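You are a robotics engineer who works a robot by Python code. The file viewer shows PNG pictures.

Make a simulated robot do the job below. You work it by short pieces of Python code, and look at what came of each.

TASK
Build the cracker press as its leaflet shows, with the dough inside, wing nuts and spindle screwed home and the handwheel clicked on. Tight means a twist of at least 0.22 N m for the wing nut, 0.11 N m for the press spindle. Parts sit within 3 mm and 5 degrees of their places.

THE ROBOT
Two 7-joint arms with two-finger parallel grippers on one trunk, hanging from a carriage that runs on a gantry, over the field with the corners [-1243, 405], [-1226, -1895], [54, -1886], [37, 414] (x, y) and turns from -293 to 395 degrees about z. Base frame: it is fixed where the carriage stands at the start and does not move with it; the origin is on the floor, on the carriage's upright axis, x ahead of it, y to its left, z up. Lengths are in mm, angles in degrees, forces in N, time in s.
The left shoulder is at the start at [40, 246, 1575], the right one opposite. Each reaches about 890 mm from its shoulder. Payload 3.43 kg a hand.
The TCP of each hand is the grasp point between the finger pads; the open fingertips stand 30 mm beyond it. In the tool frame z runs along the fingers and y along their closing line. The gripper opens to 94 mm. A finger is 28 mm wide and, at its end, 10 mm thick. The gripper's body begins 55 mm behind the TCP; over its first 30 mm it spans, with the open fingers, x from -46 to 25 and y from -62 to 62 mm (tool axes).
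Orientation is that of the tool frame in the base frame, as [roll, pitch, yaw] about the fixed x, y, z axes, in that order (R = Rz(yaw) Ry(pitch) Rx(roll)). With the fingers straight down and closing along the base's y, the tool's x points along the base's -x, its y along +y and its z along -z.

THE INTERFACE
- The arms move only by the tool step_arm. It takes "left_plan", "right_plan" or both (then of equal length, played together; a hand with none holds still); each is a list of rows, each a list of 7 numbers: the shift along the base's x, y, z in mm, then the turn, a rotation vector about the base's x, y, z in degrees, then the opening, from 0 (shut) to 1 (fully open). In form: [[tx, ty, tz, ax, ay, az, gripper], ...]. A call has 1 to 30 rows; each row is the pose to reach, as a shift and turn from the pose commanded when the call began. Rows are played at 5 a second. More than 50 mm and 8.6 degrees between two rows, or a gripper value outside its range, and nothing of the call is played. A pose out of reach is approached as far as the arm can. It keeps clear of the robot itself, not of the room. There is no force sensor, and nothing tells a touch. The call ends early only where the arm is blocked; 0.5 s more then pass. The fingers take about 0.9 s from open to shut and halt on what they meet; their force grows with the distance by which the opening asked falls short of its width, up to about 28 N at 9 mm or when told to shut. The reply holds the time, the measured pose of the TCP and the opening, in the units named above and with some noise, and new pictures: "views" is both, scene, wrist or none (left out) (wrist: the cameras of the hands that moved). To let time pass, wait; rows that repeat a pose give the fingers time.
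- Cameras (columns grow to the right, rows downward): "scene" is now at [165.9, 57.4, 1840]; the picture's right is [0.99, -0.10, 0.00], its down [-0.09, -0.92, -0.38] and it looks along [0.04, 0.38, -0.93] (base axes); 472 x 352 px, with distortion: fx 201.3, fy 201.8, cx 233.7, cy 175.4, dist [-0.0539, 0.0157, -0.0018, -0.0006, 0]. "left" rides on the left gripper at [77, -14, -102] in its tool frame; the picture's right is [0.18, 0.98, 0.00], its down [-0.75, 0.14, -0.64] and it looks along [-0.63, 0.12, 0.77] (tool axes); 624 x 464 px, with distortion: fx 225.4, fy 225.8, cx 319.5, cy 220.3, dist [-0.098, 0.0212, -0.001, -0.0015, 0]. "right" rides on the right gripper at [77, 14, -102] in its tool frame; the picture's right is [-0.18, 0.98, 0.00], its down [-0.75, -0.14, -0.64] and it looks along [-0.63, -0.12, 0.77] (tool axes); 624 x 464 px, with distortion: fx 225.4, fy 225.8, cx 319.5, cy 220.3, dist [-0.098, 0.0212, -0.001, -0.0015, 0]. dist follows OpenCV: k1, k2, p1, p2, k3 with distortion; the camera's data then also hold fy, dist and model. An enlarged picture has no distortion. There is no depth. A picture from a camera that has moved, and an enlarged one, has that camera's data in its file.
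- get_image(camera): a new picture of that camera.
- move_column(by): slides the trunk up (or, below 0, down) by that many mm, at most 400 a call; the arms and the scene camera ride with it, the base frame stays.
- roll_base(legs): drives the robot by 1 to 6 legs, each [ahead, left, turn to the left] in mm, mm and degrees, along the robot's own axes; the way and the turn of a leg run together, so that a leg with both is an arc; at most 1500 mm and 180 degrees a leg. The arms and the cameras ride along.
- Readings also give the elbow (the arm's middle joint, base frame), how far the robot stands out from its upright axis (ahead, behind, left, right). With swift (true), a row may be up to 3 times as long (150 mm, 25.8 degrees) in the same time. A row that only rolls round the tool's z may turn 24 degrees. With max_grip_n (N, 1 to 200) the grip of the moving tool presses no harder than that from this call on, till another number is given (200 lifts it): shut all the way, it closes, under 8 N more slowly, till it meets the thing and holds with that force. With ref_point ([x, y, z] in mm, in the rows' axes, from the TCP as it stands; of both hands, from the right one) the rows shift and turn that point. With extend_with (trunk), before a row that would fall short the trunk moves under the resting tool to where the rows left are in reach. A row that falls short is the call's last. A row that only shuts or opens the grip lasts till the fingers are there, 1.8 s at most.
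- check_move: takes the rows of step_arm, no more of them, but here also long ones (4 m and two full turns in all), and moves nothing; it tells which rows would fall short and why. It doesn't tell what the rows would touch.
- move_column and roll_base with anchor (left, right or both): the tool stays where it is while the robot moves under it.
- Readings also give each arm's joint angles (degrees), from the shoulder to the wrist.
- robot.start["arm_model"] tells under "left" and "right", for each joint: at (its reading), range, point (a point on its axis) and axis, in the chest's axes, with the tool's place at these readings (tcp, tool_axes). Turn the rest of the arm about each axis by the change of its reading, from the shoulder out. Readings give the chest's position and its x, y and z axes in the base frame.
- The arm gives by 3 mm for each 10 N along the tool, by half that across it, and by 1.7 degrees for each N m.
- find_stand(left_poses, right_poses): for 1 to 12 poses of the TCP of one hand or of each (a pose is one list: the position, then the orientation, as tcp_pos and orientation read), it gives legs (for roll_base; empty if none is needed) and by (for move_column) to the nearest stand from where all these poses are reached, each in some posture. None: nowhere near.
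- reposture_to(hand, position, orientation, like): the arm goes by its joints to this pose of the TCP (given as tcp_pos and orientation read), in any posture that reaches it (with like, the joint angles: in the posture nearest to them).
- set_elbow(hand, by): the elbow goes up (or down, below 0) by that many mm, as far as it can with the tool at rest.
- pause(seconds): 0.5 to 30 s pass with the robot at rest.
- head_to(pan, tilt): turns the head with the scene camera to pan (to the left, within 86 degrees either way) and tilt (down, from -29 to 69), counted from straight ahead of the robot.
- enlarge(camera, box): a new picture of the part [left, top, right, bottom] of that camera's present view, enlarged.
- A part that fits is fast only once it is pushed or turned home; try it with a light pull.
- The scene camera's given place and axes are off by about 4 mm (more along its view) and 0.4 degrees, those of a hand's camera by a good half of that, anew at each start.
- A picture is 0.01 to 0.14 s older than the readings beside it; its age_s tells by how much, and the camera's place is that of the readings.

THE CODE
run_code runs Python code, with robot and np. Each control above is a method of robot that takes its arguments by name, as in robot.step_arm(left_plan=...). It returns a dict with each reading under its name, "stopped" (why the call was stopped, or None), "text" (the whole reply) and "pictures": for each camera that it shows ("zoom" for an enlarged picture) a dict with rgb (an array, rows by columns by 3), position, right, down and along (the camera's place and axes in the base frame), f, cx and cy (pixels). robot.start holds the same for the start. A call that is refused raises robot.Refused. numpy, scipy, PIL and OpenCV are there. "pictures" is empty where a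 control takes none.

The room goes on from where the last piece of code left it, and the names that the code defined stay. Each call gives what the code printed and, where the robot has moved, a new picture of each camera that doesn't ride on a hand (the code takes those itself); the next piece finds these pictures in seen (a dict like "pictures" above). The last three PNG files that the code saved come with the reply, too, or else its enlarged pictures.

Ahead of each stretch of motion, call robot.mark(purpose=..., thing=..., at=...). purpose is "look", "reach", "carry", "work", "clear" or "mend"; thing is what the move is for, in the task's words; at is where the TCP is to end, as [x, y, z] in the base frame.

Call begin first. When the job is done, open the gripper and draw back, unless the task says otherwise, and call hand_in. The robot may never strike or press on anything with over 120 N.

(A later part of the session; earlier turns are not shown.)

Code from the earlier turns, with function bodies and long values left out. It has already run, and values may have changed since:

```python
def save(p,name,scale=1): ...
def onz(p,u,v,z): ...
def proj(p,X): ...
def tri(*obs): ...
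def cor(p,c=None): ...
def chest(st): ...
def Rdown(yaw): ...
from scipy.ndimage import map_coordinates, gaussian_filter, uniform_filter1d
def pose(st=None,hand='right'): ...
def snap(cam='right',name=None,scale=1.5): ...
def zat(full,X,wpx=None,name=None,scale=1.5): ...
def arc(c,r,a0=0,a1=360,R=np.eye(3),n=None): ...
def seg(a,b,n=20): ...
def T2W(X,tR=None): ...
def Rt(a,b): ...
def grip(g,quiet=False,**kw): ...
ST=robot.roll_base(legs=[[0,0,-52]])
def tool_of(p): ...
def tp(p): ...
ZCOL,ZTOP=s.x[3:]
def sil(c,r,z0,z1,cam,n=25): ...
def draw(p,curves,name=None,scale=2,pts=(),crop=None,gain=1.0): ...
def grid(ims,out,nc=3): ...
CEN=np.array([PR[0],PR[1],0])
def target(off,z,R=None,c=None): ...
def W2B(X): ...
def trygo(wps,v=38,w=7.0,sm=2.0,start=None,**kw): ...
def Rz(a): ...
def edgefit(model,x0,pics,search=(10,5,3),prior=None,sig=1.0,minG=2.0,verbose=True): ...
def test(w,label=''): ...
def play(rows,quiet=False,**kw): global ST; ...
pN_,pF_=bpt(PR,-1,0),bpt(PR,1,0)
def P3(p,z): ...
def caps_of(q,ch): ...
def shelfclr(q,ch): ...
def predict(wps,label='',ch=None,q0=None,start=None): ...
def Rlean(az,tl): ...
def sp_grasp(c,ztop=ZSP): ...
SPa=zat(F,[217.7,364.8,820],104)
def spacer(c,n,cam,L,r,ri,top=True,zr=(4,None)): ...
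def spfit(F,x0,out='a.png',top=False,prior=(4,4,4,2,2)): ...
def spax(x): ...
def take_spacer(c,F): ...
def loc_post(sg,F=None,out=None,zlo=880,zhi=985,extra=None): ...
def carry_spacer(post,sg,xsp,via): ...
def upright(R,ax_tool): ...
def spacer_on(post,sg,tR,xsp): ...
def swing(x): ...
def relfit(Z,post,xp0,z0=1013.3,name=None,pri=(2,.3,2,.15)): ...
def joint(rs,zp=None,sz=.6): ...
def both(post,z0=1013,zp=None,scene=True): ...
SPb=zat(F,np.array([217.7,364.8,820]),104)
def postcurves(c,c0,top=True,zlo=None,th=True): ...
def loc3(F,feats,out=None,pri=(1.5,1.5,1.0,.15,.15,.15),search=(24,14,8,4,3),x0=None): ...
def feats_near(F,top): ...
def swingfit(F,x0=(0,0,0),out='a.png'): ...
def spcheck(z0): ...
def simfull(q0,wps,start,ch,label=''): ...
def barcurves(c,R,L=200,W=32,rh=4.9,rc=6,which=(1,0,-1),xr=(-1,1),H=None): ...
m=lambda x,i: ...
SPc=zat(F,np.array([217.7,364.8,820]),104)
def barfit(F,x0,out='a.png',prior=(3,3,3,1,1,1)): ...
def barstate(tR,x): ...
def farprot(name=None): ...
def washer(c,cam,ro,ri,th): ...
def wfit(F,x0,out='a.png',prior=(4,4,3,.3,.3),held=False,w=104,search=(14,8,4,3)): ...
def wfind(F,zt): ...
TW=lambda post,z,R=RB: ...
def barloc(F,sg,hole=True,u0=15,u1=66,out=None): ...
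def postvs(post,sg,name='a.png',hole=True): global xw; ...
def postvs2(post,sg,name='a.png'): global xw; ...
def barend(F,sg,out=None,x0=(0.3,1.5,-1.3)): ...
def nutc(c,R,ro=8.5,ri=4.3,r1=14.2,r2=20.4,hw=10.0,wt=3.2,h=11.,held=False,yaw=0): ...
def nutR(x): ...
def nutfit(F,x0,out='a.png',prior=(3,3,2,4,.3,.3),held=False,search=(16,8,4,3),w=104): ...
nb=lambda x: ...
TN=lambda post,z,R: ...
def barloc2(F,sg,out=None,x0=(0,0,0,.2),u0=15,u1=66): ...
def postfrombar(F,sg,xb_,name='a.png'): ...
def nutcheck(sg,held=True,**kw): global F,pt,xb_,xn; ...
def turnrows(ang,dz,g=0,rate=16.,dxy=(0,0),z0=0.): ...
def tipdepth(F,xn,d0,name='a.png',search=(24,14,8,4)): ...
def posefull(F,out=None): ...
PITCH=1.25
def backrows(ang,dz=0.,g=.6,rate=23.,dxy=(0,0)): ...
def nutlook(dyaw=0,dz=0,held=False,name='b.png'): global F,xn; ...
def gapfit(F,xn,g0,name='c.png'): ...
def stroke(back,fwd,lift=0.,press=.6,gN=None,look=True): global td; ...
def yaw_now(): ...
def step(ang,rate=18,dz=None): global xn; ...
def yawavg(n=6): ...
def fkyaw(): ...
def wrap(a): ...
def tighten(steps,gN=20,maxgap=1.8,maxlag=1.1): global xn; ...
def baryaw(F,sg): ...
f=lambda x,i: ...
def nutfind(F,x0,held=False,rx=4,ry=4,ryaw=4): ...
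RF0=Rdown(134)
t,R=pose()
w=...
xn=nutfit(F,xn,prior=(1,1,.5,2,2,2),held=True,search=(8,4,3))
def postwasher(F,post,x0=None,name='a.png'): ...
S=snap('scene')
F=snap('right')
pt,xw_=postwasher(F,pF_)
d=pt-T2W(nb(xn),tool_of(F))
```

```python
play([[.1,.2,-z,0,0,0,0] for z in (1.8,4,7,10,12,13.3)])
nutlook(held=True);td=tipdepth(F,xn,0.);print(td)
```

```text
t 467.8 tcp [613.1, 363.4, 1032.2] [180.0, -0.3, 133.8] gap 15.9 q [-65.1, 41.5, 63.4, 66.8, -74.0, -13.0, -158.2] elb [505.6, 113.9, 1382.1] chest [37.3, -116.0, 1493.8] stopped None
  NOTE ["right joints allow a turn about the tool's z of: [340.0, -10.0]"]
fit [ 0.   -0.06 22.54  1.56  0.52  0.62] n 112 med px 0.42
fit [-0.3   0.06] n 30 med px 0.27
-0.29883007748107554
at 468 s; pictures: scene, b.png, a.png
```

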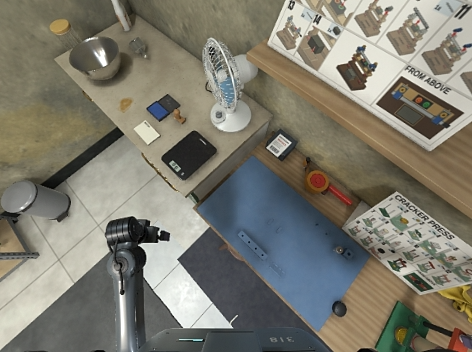

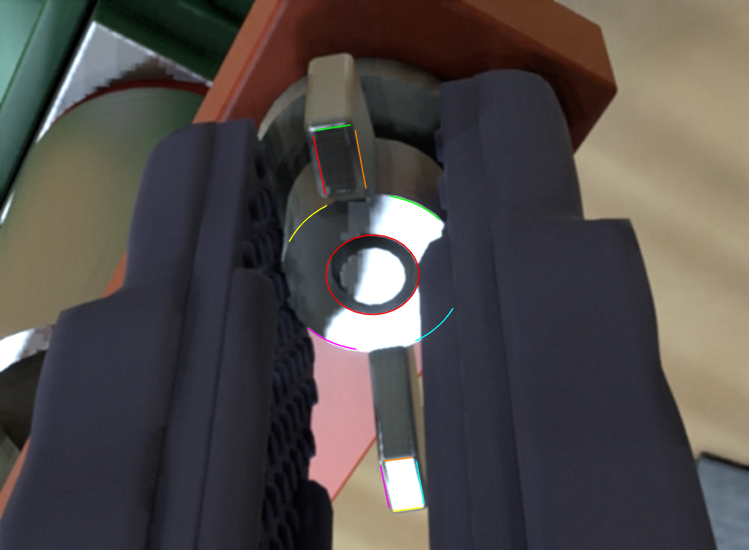

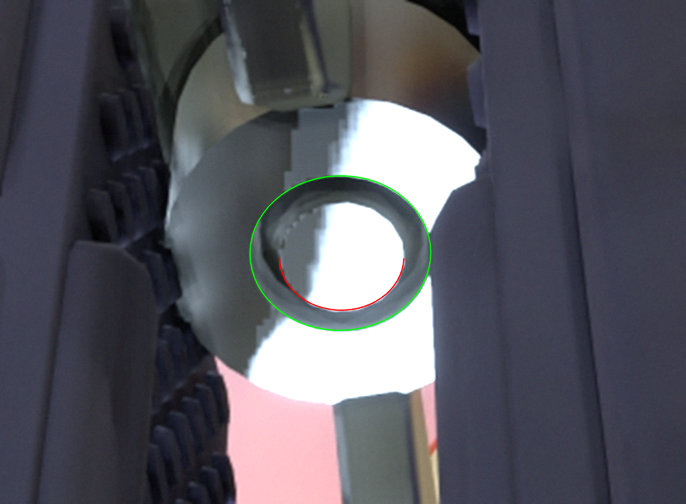

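```python
robot.mark(purpose='work',thing='wing nut',at=[612.,363.,1029.])
play(turnrows(316,1.1,z0=.3,rate=20),swift=True);print(shelfclr(ST['right_joint angles'],chest(ST)))
nutlook(held=True,name=None)
play(backrows(199,2.0),swift=True)
def nutopen(dyaw,dz=0,name='b.png'):
    global xn,F
    F=snap('right');x0=xn.copy();x0[3]=(x0[3]+dyaw+90)%180-90;x0[2]+=dz;x0[4:]=0;x0[:2]=0
    xn=nutfit(F,nutfind(F,x0,rx=2.5,ry=2.5,ryaw=2),name,prior=(2,2,1,6,.7,.7),search=(10,6,4,3));return xn
nutopen(199,1.);td=tipdepth(F,xn,-1.4,search=(10,6,3));print(td)
```

```text
t 471.6 tcp [611.3, 363.6, 1031.9] [179.8, 0.0, 178.3] gap 15.9 q [-50.5, 36.8, 75.2, 62.1, -83.9, -31.9, 147.7] elb [479.7, 109.9, 1329.2] chest [38.7, -114.5, 1496.5] stopped None
  NOTE ["right joints allow a turn about the tool's z of: [20.0, -330.0]"]
(48, 'j5')
fit [-0.44 -0.01 23.03  0.83 -0.01 -1.4 ] n 110 med px 0.56
t 474.9 tcp [612.5, 362.3, 1031.5] [179.7, 0.0, 17.3] gap 55.8 q [-64.2, 41.3, 63.5, 66.4, -74.4, -14.1, -42.3] elb [503.9, 116.2, 1380.6] chest [37.5, -113.6, 1494.3] stopped None
  NOTE ["right joints allow a turn about the tool's z of: [220.0, -130.0]"]
fit [-0.16 -2.17 22.14 19.58  0.8   0.12] n 120 med px 0.27
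fit [-1.2   0.04] n 30 med px 0.22
-1.1999140865194016
at 475 s; pictures: scene, b.png, a.png
```

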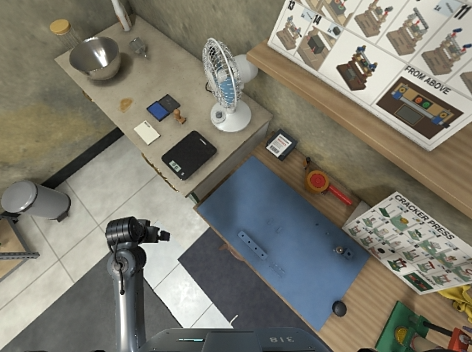

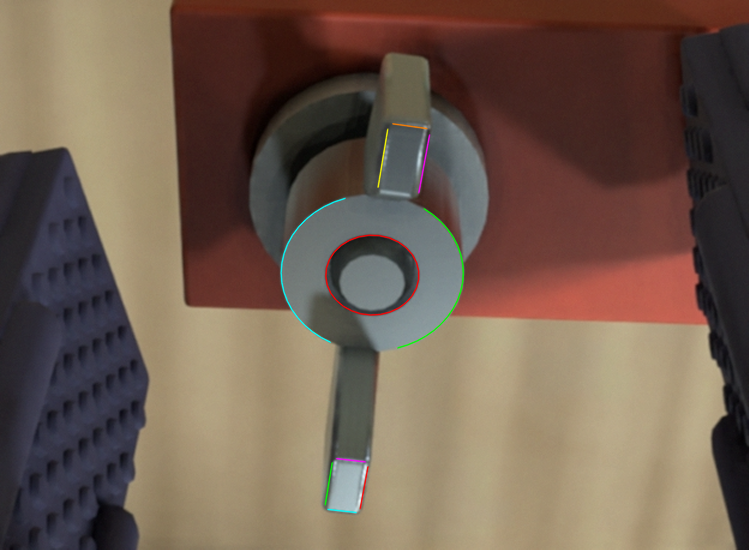

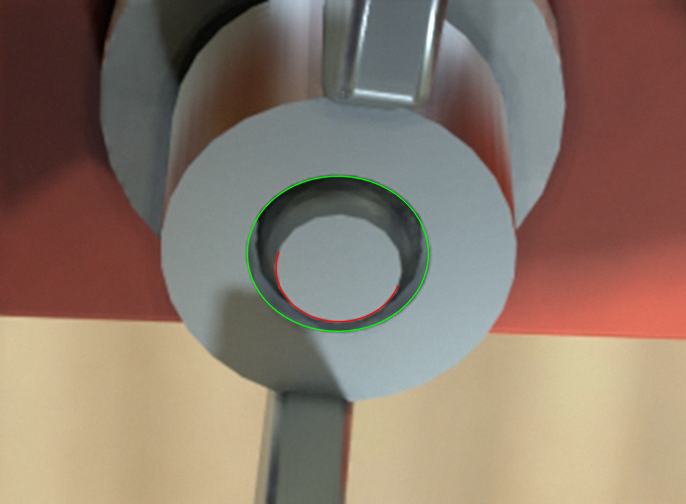

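```python
def fwd(ang):
    d=tool_of(F)[1]@(xn[:3]-[0,-.15,23.6]);d=np.where(np.abs(d)>.7,d*.6,0)
    pre_=[[*d,0,0,0,.45]] if np.abs(d).max()>0 else []
    rows=pre_+[[*d,0,0,0,0]]+[[r[0]+d[0],r[1]+d[1],r[2]+d[2],*r[3:]] for r in turnrows(ang,PITCH*ang/360,rate=22)]
    play(rows,swift=True,quiet=True);print('fwd',ang,'d',d.round(1),ST['right_orientation'],'gap',ST['right_finger_gap'],'j7',ST['right_joint angles'][6],shelfclr(ST['right_joint angles'],chest(ST)),ST['stopped'])
    return not ST['stopped']
def back(ang,adv):
    global td
    exp=(xn[3]+ang+90)%180-90
    play(backrows(ang,0),swift=True,quiet=True);nutopen(ang);td=tipdepth(F,xn,td-adv*PITCH/360,search=(8,5,3));print('back',ang,'delta',round(xn[3],1),'exp',round(exp,1),'tip',round(td,2),shelfclr(ST['right_joint angles'],chest(ST)),ST['stopped'])
    return not ST['stopped'] and abs(xn[3])<24.5 and np.hypot(xn[0],xn[1])<3 and abs(xn[3]-exp)<4
ok=fwd(203) and back(319,203) and fwd(319) and back(221,319) and fwd(221) and back(319,221);print(ok)
```

```text
fwd 203 d [-0.4  1.1  0.9] [179.9, -0.2, 173.8] gap 15.0 j7 153.2 (46, 'j5') None
fit [  0.59   0.09  22.83 -21.43   0.63   0.84] n 120 med px 0.49
fit [-1.85 -0.01] n 30 med px 0.25
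back 319 delta -21.4 exp -21.4 tip -1.85 (43, 'j5') None
fwd 319 d [0.  0.  0.5] [179.9, 0.0, 173.5] gap 15.0 j7 153.1 (46, 'j5') None
fit [ 0.27 -0.68 22.98 20.42  0.79 -0.07] n 120 med px 0.42
fit [-3.13 -0.04] n 30 med px 0.25
back 221 delta 20.4 exp 19.6 tip -3.13 (42, 'j5') None
fwd 221 d [0. 0. 0.] [179.9, 0.0, 173.9] gap 15.2 j7 152.9 (49, 'j5') None
fit [  0.32  -0.5   22.44 -20.17   0.62   0.56] n 119 med px 0.48
fit [-3.7   0.03] n 30 med px 0.41
back 319 delta -20.2 exp -20.6 tip -3.7 (45, 'j5') None
True
at 499 s; pictures: scene, b.png, a.png
```

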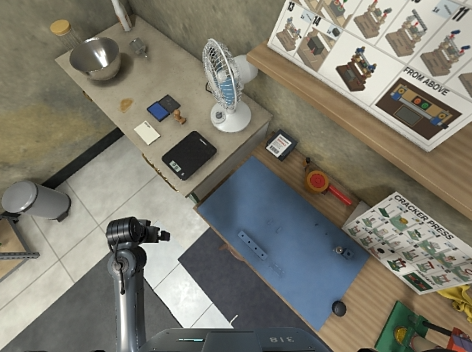

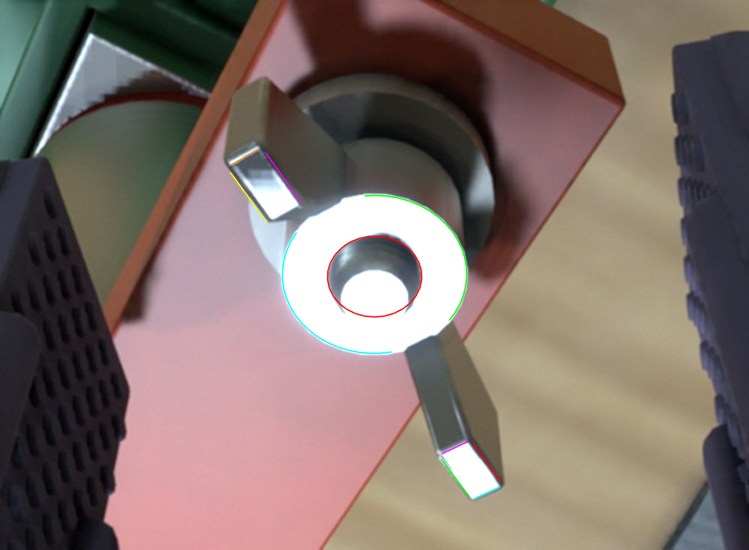

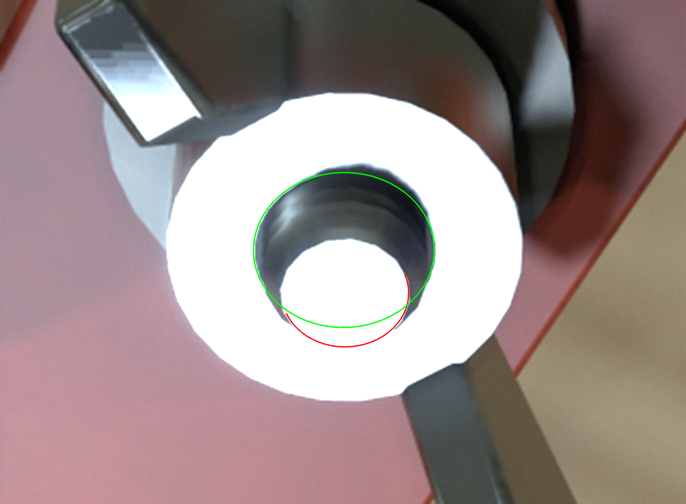

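```python
ok=fwd(319) and back(179,319);print(ok)
```

```text
fwd 319 d [0.  0.  0.7] [179.9, -0.2, 173.8] gap 14.7 j7 152.6 (49, 'j5') None
fit [ -0.08  -0.05  23.27 -22.57  -0.89  -1.23] n 120 med px 0.78
fit [-5.18  0.17] n 30 med px 0.22
back 179 delta -22.6 exp -21.2 tip -5.18 (45, 'j5') None
True
at 507 s; pictures: scene, b.png, a.png
```

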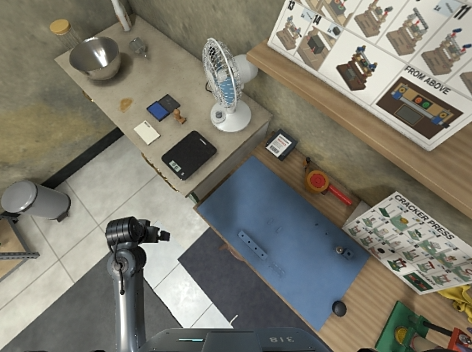

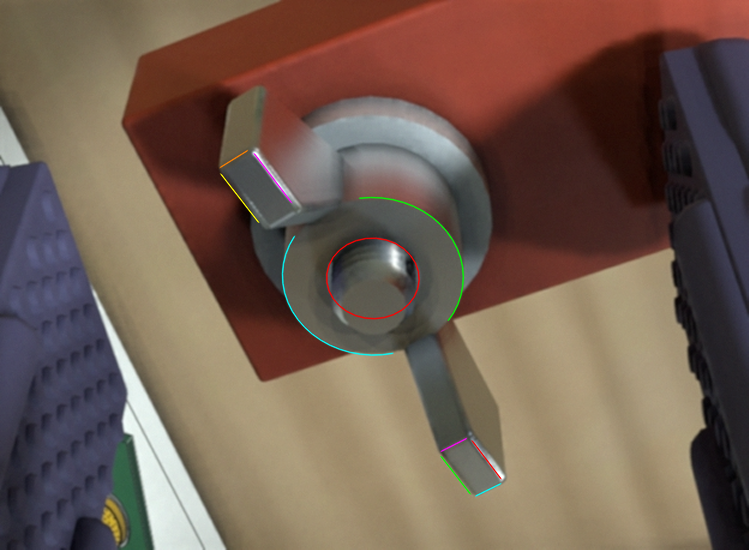

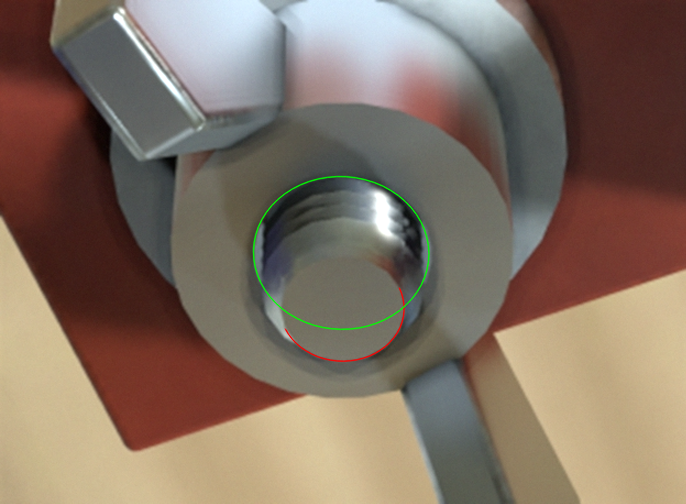

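```python
tighten([30,20,14,10,8,6,5,5,5,5,5],maxlag=1.2)
```

```text
closed: gap 15.2 lag -0.3 -0.2
turned 30 lag -0.3 -0.25 gap 15.2 delta -21.3 nut turned 31.6 [611.7, 364.7, 1029.1] None
turned 50 lag 0.0 -0.06 gap 15.2 delta -21.9 nut turned 50.8 [611.8, 364.8, 1029.0] None
turned 64 lag 0.7 0.61 gap 15.1 delta -24.5 nut turned 61.5 [611.8, 364.7, 1029.0] None
turned 74 lag 0.5 0.49 gap 15.2 delta -25.8 nut turned 70.3 [611.8, 364.6, 1029.0] None
turned 82 lag 1.3 1.32 gap 15.6 delta -27.4 nut turned 75.9 [611.8, 364.6, 1029.0] None
at 514 s; pictures: scene, b.png
```

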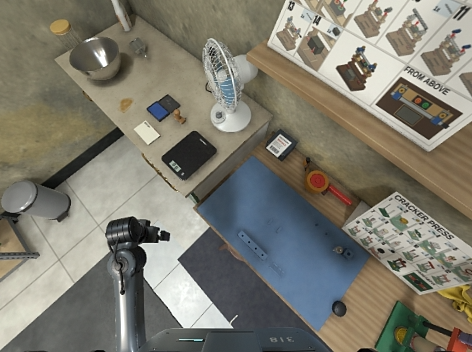

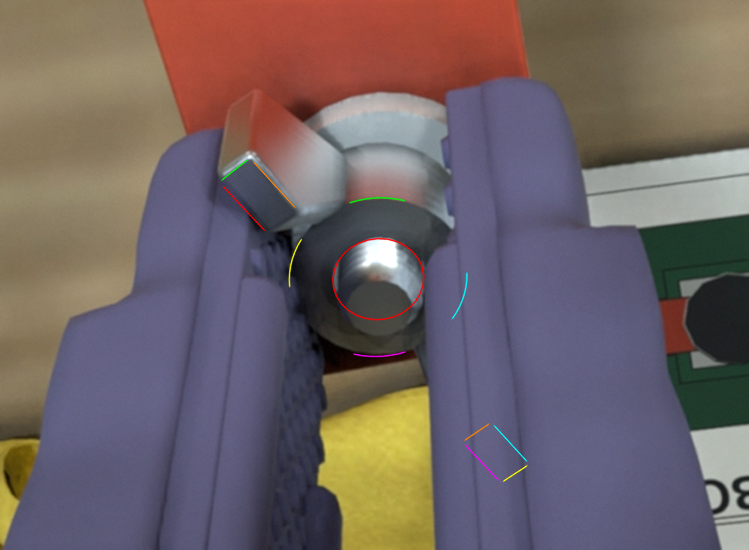

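```python
y0=yaw_now();f0=fkyaw();d0=xn[3]
robot.mark(purpose='clear',thing='wing nut',at=[612.,363.,1055.])
grip(.6);print('spring-back',wrap(yaw_now()-y0),wrap(fkyaw()-f0))
nutopen(0);print('delta',d0,'->',xn[3],'nut yaw',yaw_now()-xn[3]);td=tipdepth(F,xn,-5.1,None,search=(8,5,3))
xb_=barloc2(F,1,None,(0,1.5,-1.3,0));CH=np.array([CEN[0]+xb_[0],CEN[1]+xb_[1]])
SPd=zat(F,np.array([217.7,364.8,820]),60);S=snap('scene');SPs=zat(S,np.array([217.7,364.8,820]),40)
grid([draw(p,[],None,1.0,gain=1.5) for p in (SPa,SPb,SPc,SPs)],'a.png',2);save(F,'c.png',1.2)
```

```text
t 515.0 tcp [612.2, 363.9, 1030.4] [180.0, -0.4, -88.9] gap 55.9 q [-53.3, 38.1, 72.1, 62.3, -82.2, -27.8, 56.7] elb [489.3, 113.2, 1341.2] chest [38.1, -114.5, 1496.2] stopped None
  NOTE ["right joints allow a turn about the tool's z of: [110.0, -230.0]"]
spring-back -1.4000000000000057 -1.3640769029197486
fit [ -1.48  -0.08  23.99 -25.38   0.06  -0.34] n 119 med px 0.46
delta -27.360728240351925 -> -25.37585296565021 nut yaw -63.524147034349795
fit [-4.89 -0.03] n 30 med px 0.18
fit [-0.37  1.49 -0.94  0.23] n 90 med px 0.47
at 515 s; pictures: scene, b.png, a.png, c.png
```

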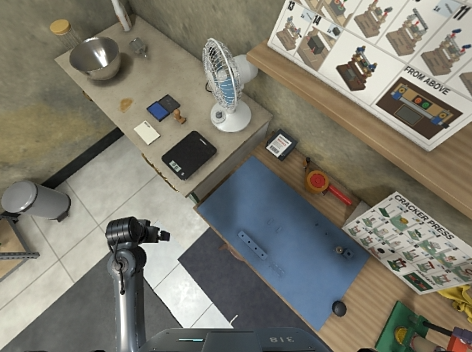

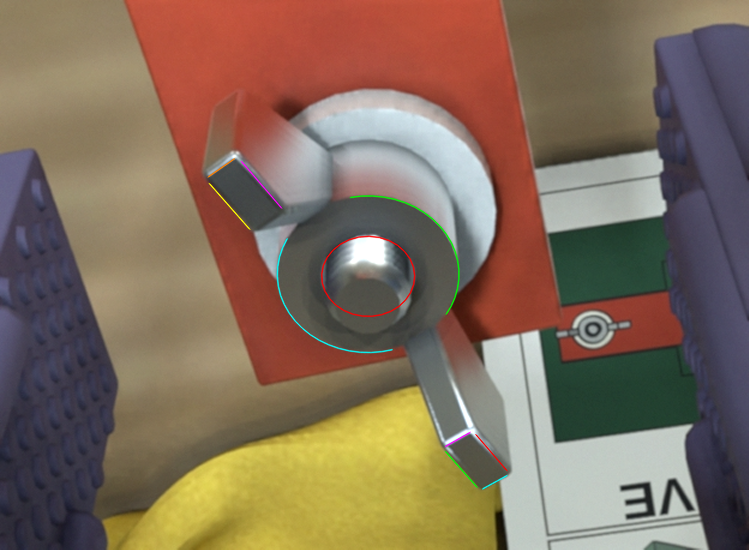

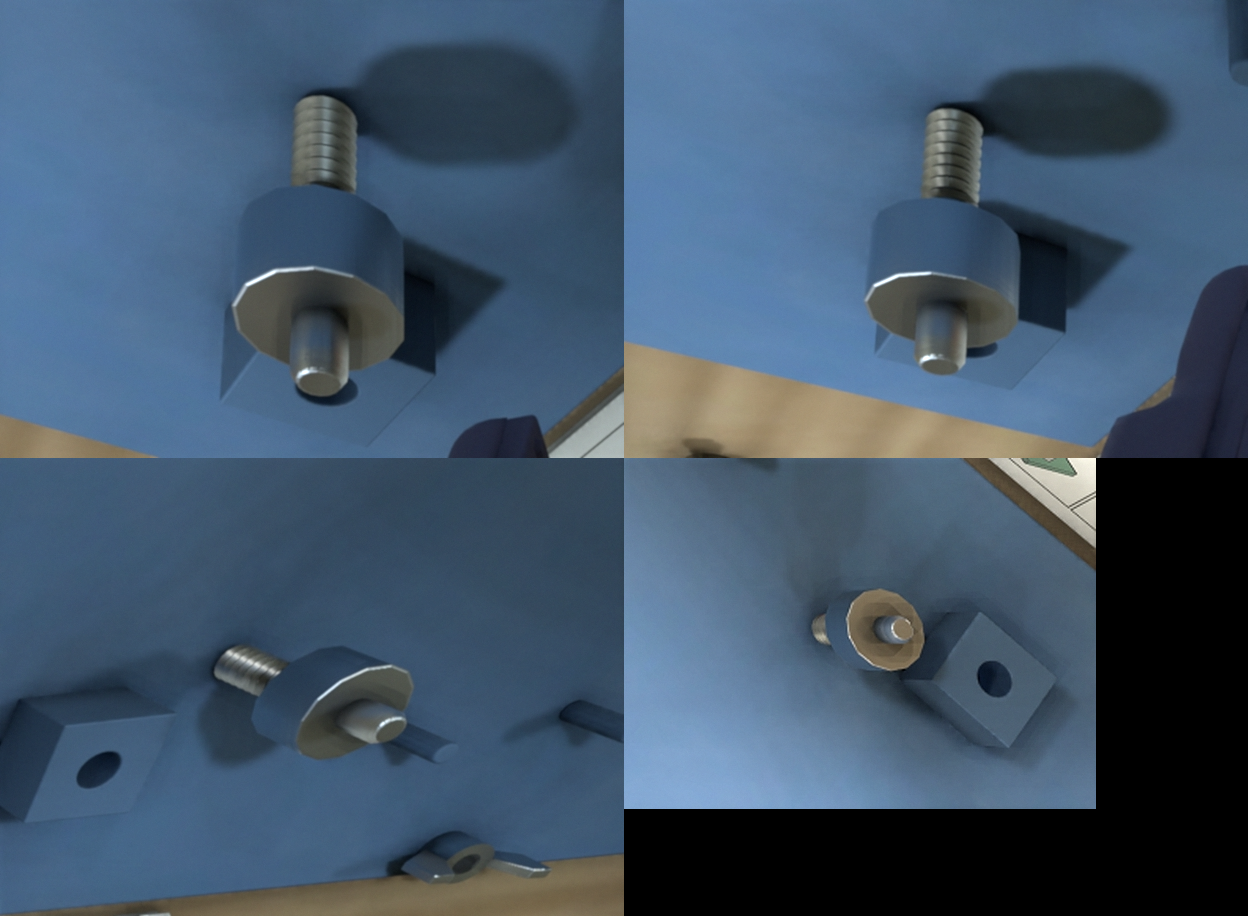

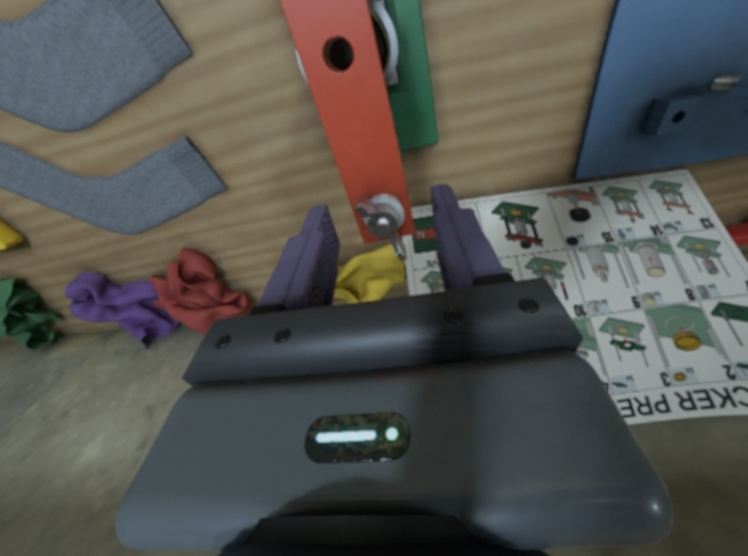

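```python
obs=[(SPa,(320,381),(319,320)),(SPb,(941-624,364),(942-624,310)),(SPc,(391,728-458),(355,712-458))]
print(tri(*[(cor(p),*a) for p,a,b in obs]),tri(*[(cor(p),*b) for p,a,b in obs]))
def poly(c,r,a0,R=np.eye(3),n=12,ks=None,m=6):
    out=[]
    for k in (range(n) if ks is None else ks):
        a,b=np.radians([a0+360/n*k,a0+360/n*(k+1)]);A=np.array([r*np.cos(a),r*np.sin(a),0]);B=np.array([r*np.cos(b),r*np.sin(b),0])
        out.append(seg(A+(B-A)*.12,B-(B-A)*.12,m)@R.T+c)
    return out
def spinc(c,a0,cam,rc=15,hc=20,rp=4,hp=12,rt=6,ht=31,R=np.eye(3),thread=True):
    """c centre of the collar's top, R: local z up"""
    cl=(cam-c)@R;an=np.degrees(np.arctan2(cl[1],cl[0]));O=np.zeros(3)
    far=[k for k in range(12) if abs(wrap(a0+30*k+15-an))>80 and abs(wrap(a0+30*k+15-an))<150];near=[k for k in range(12) if abs(wrap(a0+30*k+15-an))<60]
    cs=poly(O,rc,a0,ks=far)+poly(O+[0,0,-hc],rc,a0,ks=near)+poly(O,rc-.3,a0,ks=near)+[arc([0,0,hp],rp-1,n=24)]+sil(O,rp,1,hp-1.5,cl,10)
    if thread: cs+=sil(O,rt,-hc-ht+2,-hc-16,cl,12)+[arc([0,0,-hc-ht],rt-.3,an-60,an+60,n=12)]
    return [k@R.T+c for k in cs]
c0_=tri(*[(cor(p),*b) for p,a,b in obs])[0];best=None
for Z,nm,uv in ((SPa,'a.png',obs[0][2]),(SPb,'b.png',obs[1][2]),(SPc,'c.png',obs[2][2])):
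    cam=cor(Z)['position'];c=onz(cor(Z),*uv,c0_[2]);im=gaussian_filter(np.asarray(Z['rgb'],float),(1,1,0));G=np.sqrt(sum(np.gradient(im[...,k],axis=ax)**2 for k in range(3) for ax in (0,1)))
    res=[]
    for a0 in (0.,10.,20.):
        f=lambda x,i:[k for k in spinc(np.array([x[0],x[1],c0_[2]]),a0,cam,*x[3:])] if False else [ (k-np.array([x[0],x[1],0]))@(Rz(x[2]-a0).T if j<len(spinc(c,a0,cam))-6 else np.eye(3))+np.array([x[0],x[1],0]) for j,k in enumerate(spinc(np.array([x[0],x[1],c0_[2]]),a0,cam,*x[3:]))]
        try:
            x=edgefit(f,[c[0],c[1],a0,15,20,4.5,12,6,31],[Z],search=(10,6,3),prior=[2,2,15,2,3,1,3,1,4],minG=.5,verbose=False)
            uv_=proj(cor(Z),np.vstack(f(x,0)));res.append((np.minimum(map_coordinates(G,[uv_[:,1],uv_[:,0]],order=1),10).mean(),x,f(x,0)))
        except Exception as e: print(e)
    s,x,cs=max(res,key=lambda r:r[0]);print(round(s,2),x.round(2));draw(Z,cs,nm,1.3,gain=1.5)
```

```text
(array([218.17, 365.49, 850.43]), [0.38, 0.36, 0.22]) (array([218.2 , 365.17, 837.65]), [0.28, 0.28, 0.06])
7.85 [219.28 365.69  13.23  15.13  17.91   4.91  12.97   5.82  30.53]
8.14 [218.38 365.64  -5.77  14.77  18.21   4.62  12.92   5.74  30.11]
8.01 [218.85 365.53  -1.07  15.25  17.29   4.66  13.65   5.8   30.67]
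at 515 s; pictures: a.png, b.png, c.png
```

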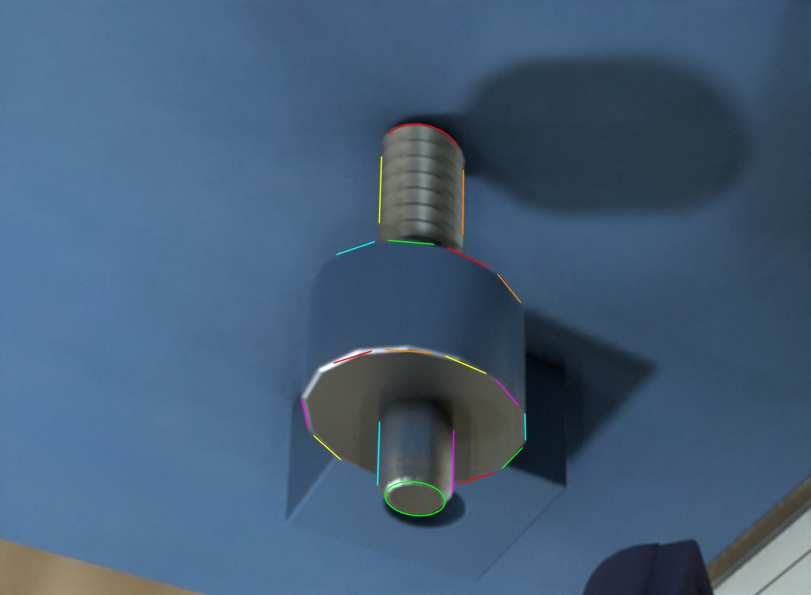

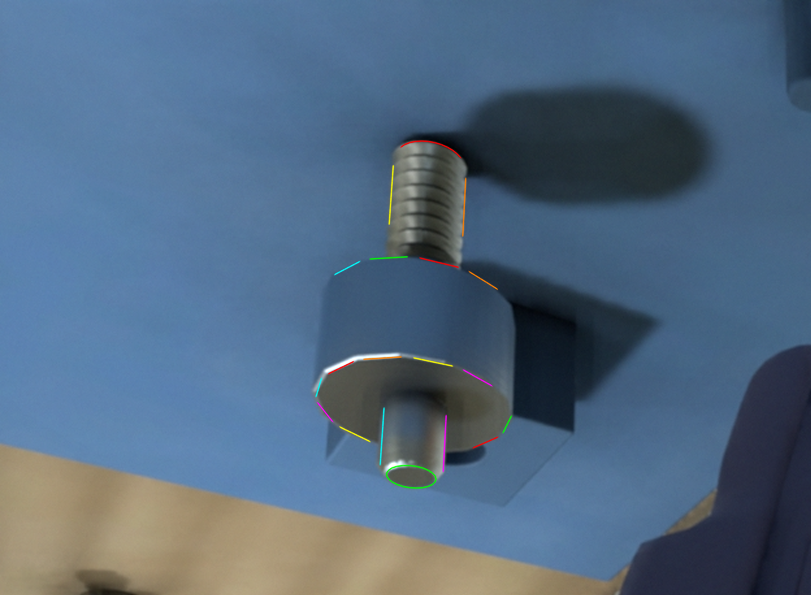

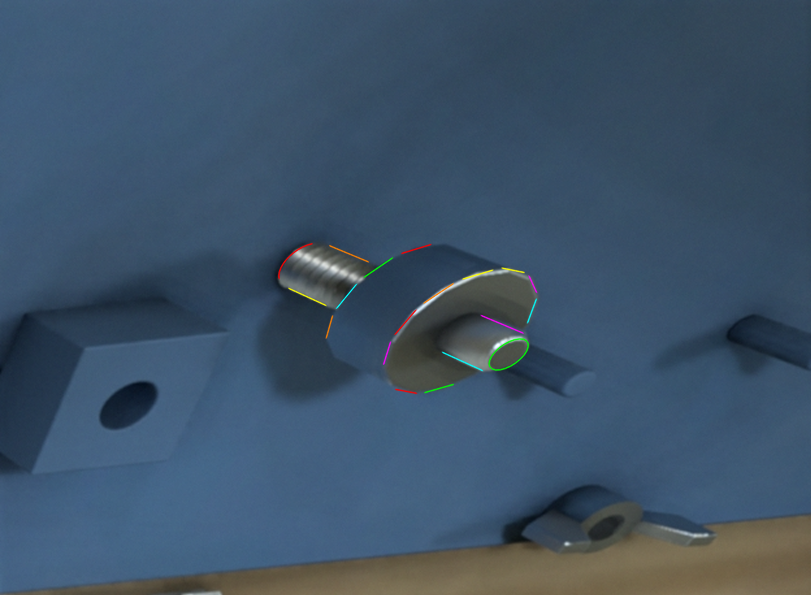

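```python
SPN=np.array([218.4,365.4,837.6]);t,R=pose();RSp=Rdown(5)
w=[(t+[0,-1,24],None,.6,10),(t+[-22,-8,25.5],None,.6,14),((500,325,1030),Rdown(290),.55),((330,345,950),Rdown(340),.5),(SPN+[10,-3,76],RSp,.5),(SPN+[0,0,56],RSp,.5,12)]
predict(w)
robot.mark(purpose='reach',thing='press spindle',at=[218.4,365.4,854.])
trygo(w,v=38,sm=1.6)
F=snap('right','b.png',1.2);Z=zat(F,SPN,104,'a.png',1.5)
```

```text
end q [-30.  36.  14.  94. -63. -46.  11.] | shelf (23, 'j5') q [-57.  37.  73.  69. -84. -25.  62.] | min [-59.  27.  14.  63. -84. -46.  11.] max [-30.  38.  74. 102. -63. -24.  65.]
t 519.5 tcp [217.8, 366.0, 894.5] [-180.0, 0.1, 4.7] gap 46.8 q [-30.7, 40.8, 9.9, 94.5, -61.2, -42.7, 14.6] elb [414.6, 172.8, 1267.9] chest [38.0, -114.5, 1496.5] stopped None
  NOTE ["right joints allow a turn about the tool's z of: [260.0, -210.0]"]
at 520 s; pictures: scene, b.png, a.png
```

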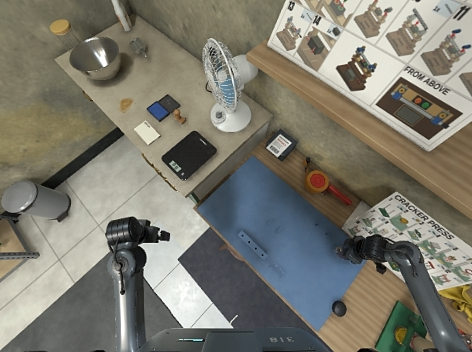

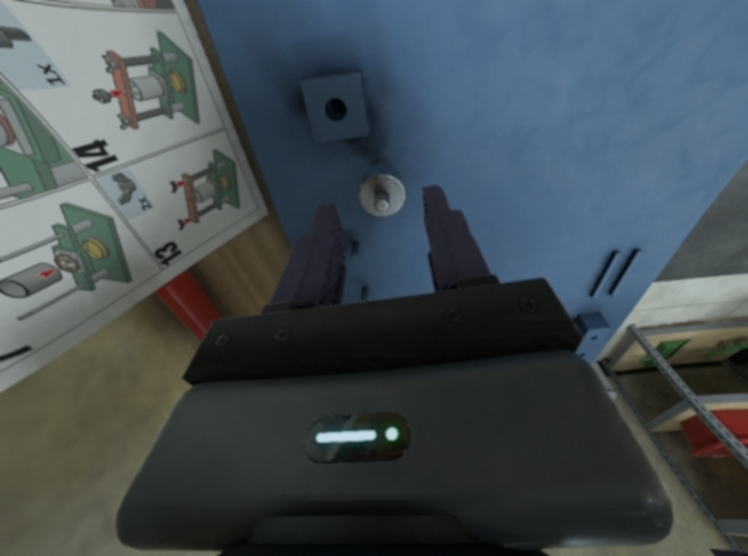

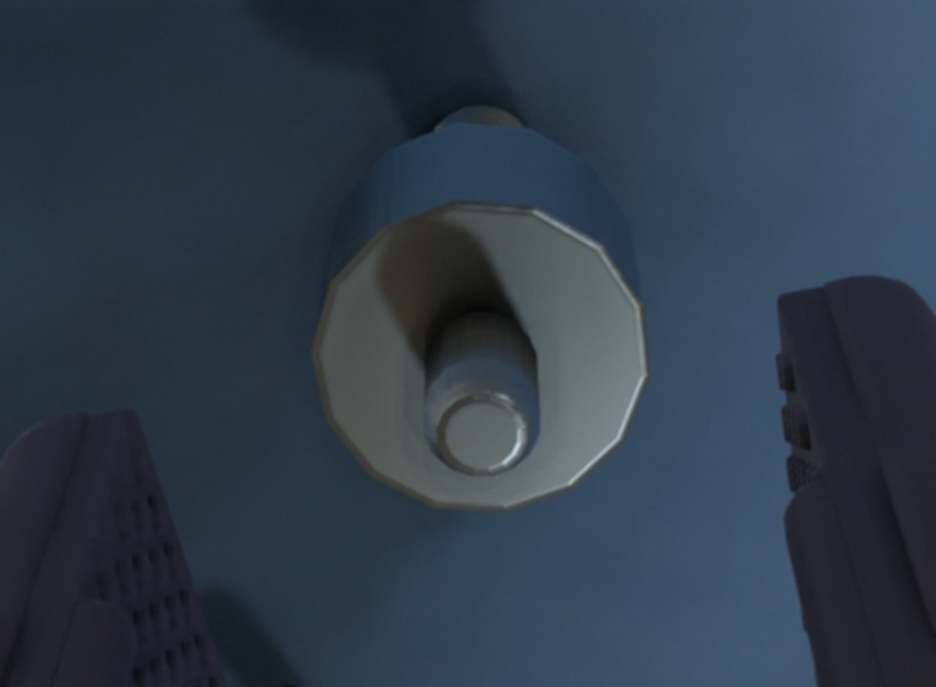

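```python
def spc(x,rc=15.,hp=13.,rp=3.6,hc=18.,held=False,tip=None):
    """tool frame; x = collar top centre, polygon angle, two tilts"""
    R=Rt(x[4],x[5]);c=np.array(x[:3]);O=np.zeros(3);mid=lambda k:wrap(x0a[0]+(k+.5)*360/14)
    ks=[k for k in range(14) if not held or abs(abs(mid(k))-90)>32]
    cs=poly(O,rc,x[3],n=14,ks=ks)+poly(O+[0,0,hc],rc,x[3],n=14,ks=[k for k in range(14) if abs(mid(k)-10)<(50 if not held else 35)])+[arc([0,0,-hp],rp,n=24)]
    return [k@R.T+c for k in cs]
Zt=tp(Z);t,R=tool_of(F);zc=t[2]-837.6
V=np.array([onz(cor(Zt),u/1.5,v/1.5,zc) for u,v in [(457,202),(533,209),(600,247),(641,305),(648,375),(623,438),(572,486),(505,510),(433,507),(370,474),(327,420),(312,352),(331,282),(384,228)]])
c=V.mean(0);an=np.degrees(np.arctan2(V[:,1]-c[1],V[:,0]-c[0]));a0=np.degrees(np.angle(np.exp(1j*np.radians(an)*14).mean()))/14;print(c,np.linalg.norm(V-c,axis=1).mean(),a0)
x0a=[a0]
f=lambda x,i:spc([x[0],x[1],zc,x[2],0,0],*x[3:])
x=edgefit(f,[c[0],c[1],a0,15,13,3.6,18],[Zt],search=(6,4,3),prior=[2,2,3,1,2,1,2],minG=.5);draw(Zt,f(x,0),'a.png',1.5,gain=1.5);print(T2W([x[0],x[1],zc],(t,R)))
```

```text
[-0.22 -0.26 56.93] 14.693764040364446 2.2672598499163485
fit [ 0.07 -0.22  2.25 14.53 12.86  3.5  18.17] n 132 med px 0.56
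[217.24 364.66 837.6 ]
at 520 s; pictures: a.png
```

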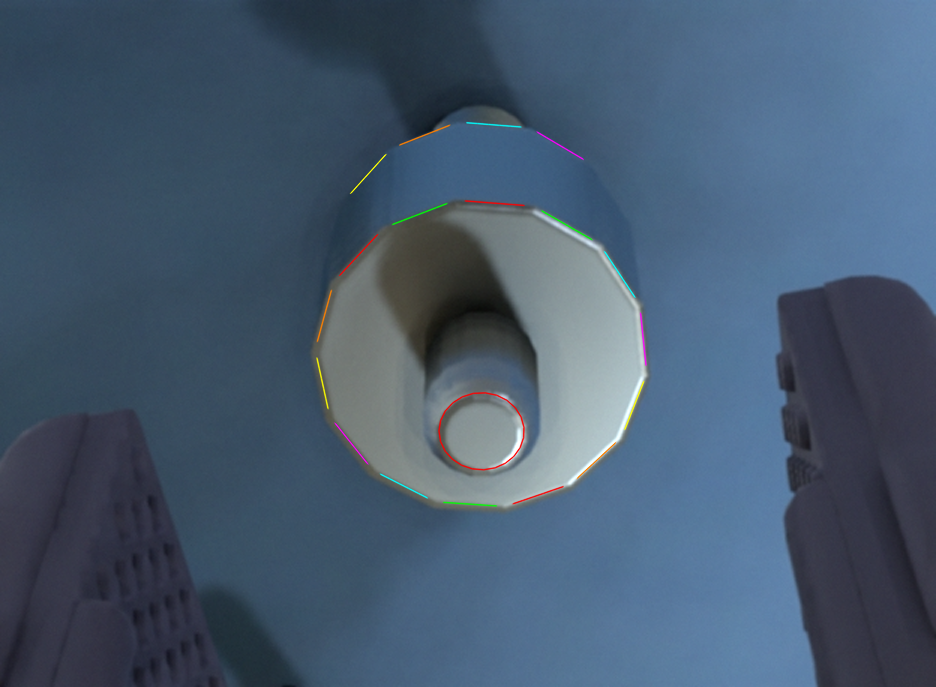

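```python
SPM=dict(rc=14.55,hp=12.86,rp=3.5,hc=18.17)
def spinfit(F,x0,out='a.png',held=False,prior=(2,2,1.5,4,.5,.5),search=(14,8,4,3),grid_=True):
    P_=tp(zat(F,T2W(np.array(x0[:3])+[0,0,4],tool_of(F)),104));x0=np.array(x0,float);x0a[0]=x0[3]
    f=lambda x,i:spc(x,**SPM,held=held)
    if grid_:
        im=gaussian_filter(np.asarray(P_['rgb'],float),(1.5,1.5,0));G=np.sqrt(sum(np.gradient(im[...,k],axis=ax)**2 for k in range(3) for ax in (0,1)));best=None
        for dx in np.arange(-2.5,2.6,.33):
            for dy in np.arange(-2.5,2.6,.33):
                x=x0.copy();x[0]+=dx;x[1]+=dy;uv=proj(cor(P_),np.vstack(f(x,0)));s=np.minimum(map_coordinates(G,[uv[:,1],uv[:,0]],order=1),6).mean()
                if best is None or s>best[0]: best=(s,x)
        x0=best[1];search=(6,4,3)
    x=edgefit(f,x0,[P_],search=search,prior=prior,minG=.4)
    if out: draw(P_,f(x,0),out,1.2,gain=1.5)
    return x
d=R@(np.array([x[0],x[1],zc])-[0,-.2,17.6])
play([[*(d*[.8,.8,k]),0,0,-2.25*k,.5] for k in (.3,.6,.85,1)])
F=snap('right');xs=spinfit(F,[0,-.2,17.6,0,0,0])
```

```text
t 520.8 tcp [218.2, 365.6, 854.7] [179.8, 0.2, 2.8] gap 46.8 q [-27.5, 38.2, 6.1, 86.7, -53.8, -42.1, 8.0] elb [402.9, 168.9, 1245.7] chest [38.2, -114.5, 1495.9] stopped None
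  NOTE ["right joints allow a turn about the tool's z of: [240.0, -210.0]"]
fit [-1.58 -0.4  17.48  0.73 -0.14  0.11] n 132 med px 0.6
at 521 s; pictures: scene, a.png
```

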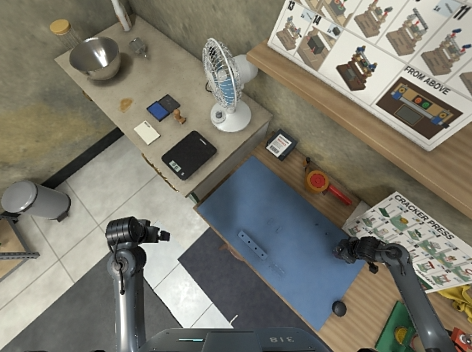

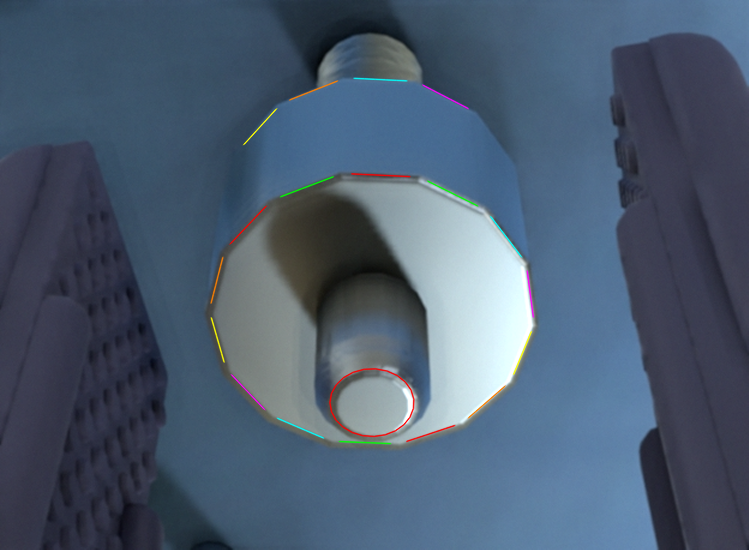

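```python
d=tool_of(F)[1]@[-1.15,-.1,0];play([[*d,0,0,0,.42],[*d,0,0,0,.42]],quiet=True)
F=snap('right');xs=spinfit(F,[0,-.2,17.5,.7,0,0],'b.png')
if abs(xs[0])<.8 and abs(xs[1]+.2)<1:
    grip(0,max_grip_n=200);F=snap('right');xs=spinfit(F,[xs[0],-.15,*xs[2:]],held=True,prior=(2,2,1,4,2,2))
```

```text
fit [-0.96  0.4  17.52 -0.35 -0.04  0.28] n 132 med px 0.72
at 521 s; pictures: scene, b.png
```

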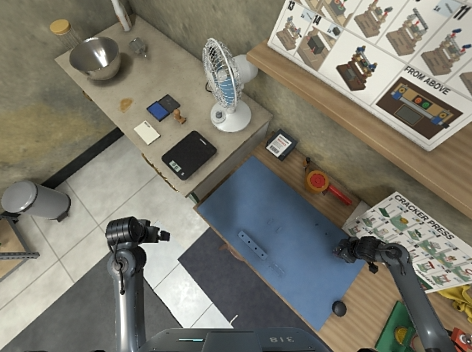

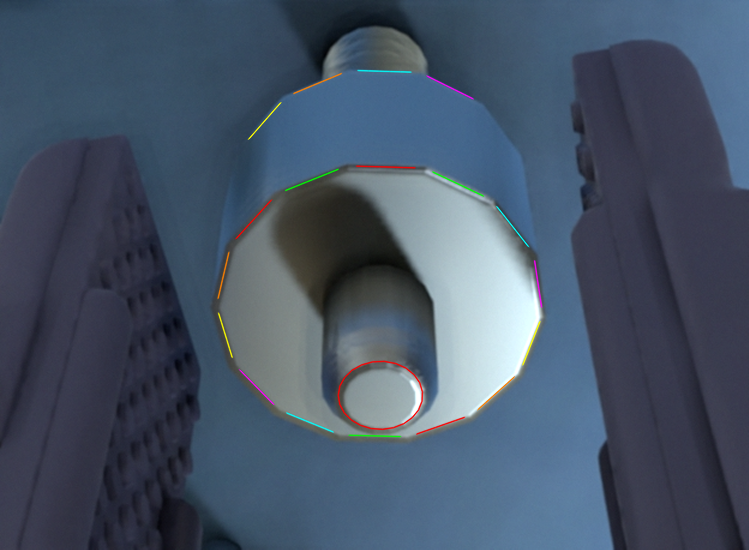

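```python
d=tool_of(F)[1]@[-.6,.25,0];play([[*d,0,0,0,.39],[*d,0,0,0,0]],max_grip_n=200)
F=snap('right');xs=spinfit(F,[-.3,-.15,*xs[2:]],held=True,prior=(2,2,1,4,2,2))
LSP=51.6;tip=lambda x:x[:3]+Rt(x[4],x[5])@[0,0,LSP]
t,R=pose();RC0=Rdown(128);TS=lambda z,R=RC0:target(tip(xs),z,R,CEN)
w=[(t+[0,-1,45],None,0,12),((300,345,965),Rdown(30),0),((470,300,1055),Rdown(90),0),(TS(1012)+[-55,0,0],Rdown(118),0),(TS(1010)+[1,-1.5,0],RC0,0,14),(TS(999)+[1,-1.5,0],RC0,0,5)]
predict(w);test(w)
```

```text
t 522.1 tcp [217.2, 365.4, 852.0] [179.8, 0.1, 2.6] gap 29.0 q [-27.4, 38.1, 6.0, 86.8, -53.8, -42.3, 8.3] elb [400.6, 171.5, 1247.8] chest [38.2, -114.4, 1495.9] stopped None
  NOTE ["right joints allow a turn about the tool's z of: [240.0, -210.0]"]
fit [ 0.29  0.04 17.04  0.16  0.3  -0.08] n 90 med px 0.32
 end q [ -66.   27.   77.   79.  -84.  -21. -156.] | shelf (56, 'j5') q [-66.  25.  66. 106. -83. -24. -94.] | min [ -66.   24.    6.   79.  -84.  -43. -156.] max [-28.  47.  78. 111. -54. -20.  15.]
 29 every row is in reach
at 522 s; pictures: scene, a.png
```

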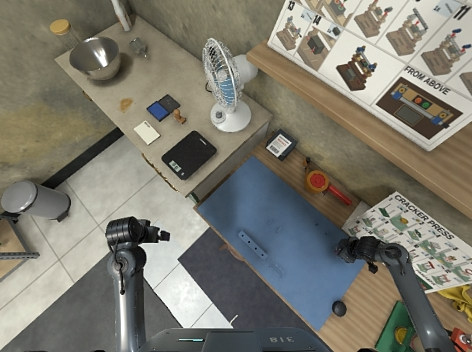

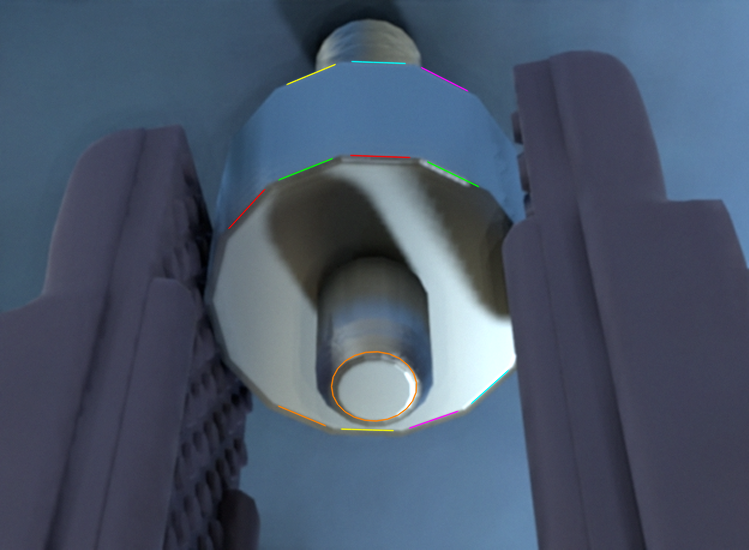

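```python
robot.mark(purpose='carry',thing='press spindle',at=[float(v) for v in TS(975)])
trygo(w,v=30,w=7.5,sm=1.7);print(shelfclr(ST['right_joint angles'],chest(ST)))
F=snap('right','b.png',1.2);xs=spinfit(F,xs,held=True,prior=(1,1,.5,2,2,2),grid_=False,search=(6,4,3));print(W2B(T2W(tip(xs),tool_of(F))))
Z=zat(F,np.array(P3(CEN,998)),70,'c.png')
```

```text
t 525.4 tcp [223.0, 358.2, 904.3] [179.6, 0.1, 5.9] gap 29.0 q [-7.6, 75.9, -47.8, 100.6, -36.6, -22.3, 43.6] elb [406.5, 317.4, 1386.6] chest [37.4, -115.6, 1495.3] stopped stopped in row 7 (right hand): the arm was blocked; the commanded pose is now the measured one
  NOTE ["right joints allow a turn about the tool's z of: [250.0, -220.0]", 'stopped in row 7 (right hand): the arm was blocked; the commanded pose is now the measured one']
(-8, 'elb')
fit [-0.06  0.2  17.41  0.46  1.41  0.48] n 90 med px 0.31
[[104.33 389.4  835.47]]
at 525 s; pictures: scene, b.png, a.png, c.png
```

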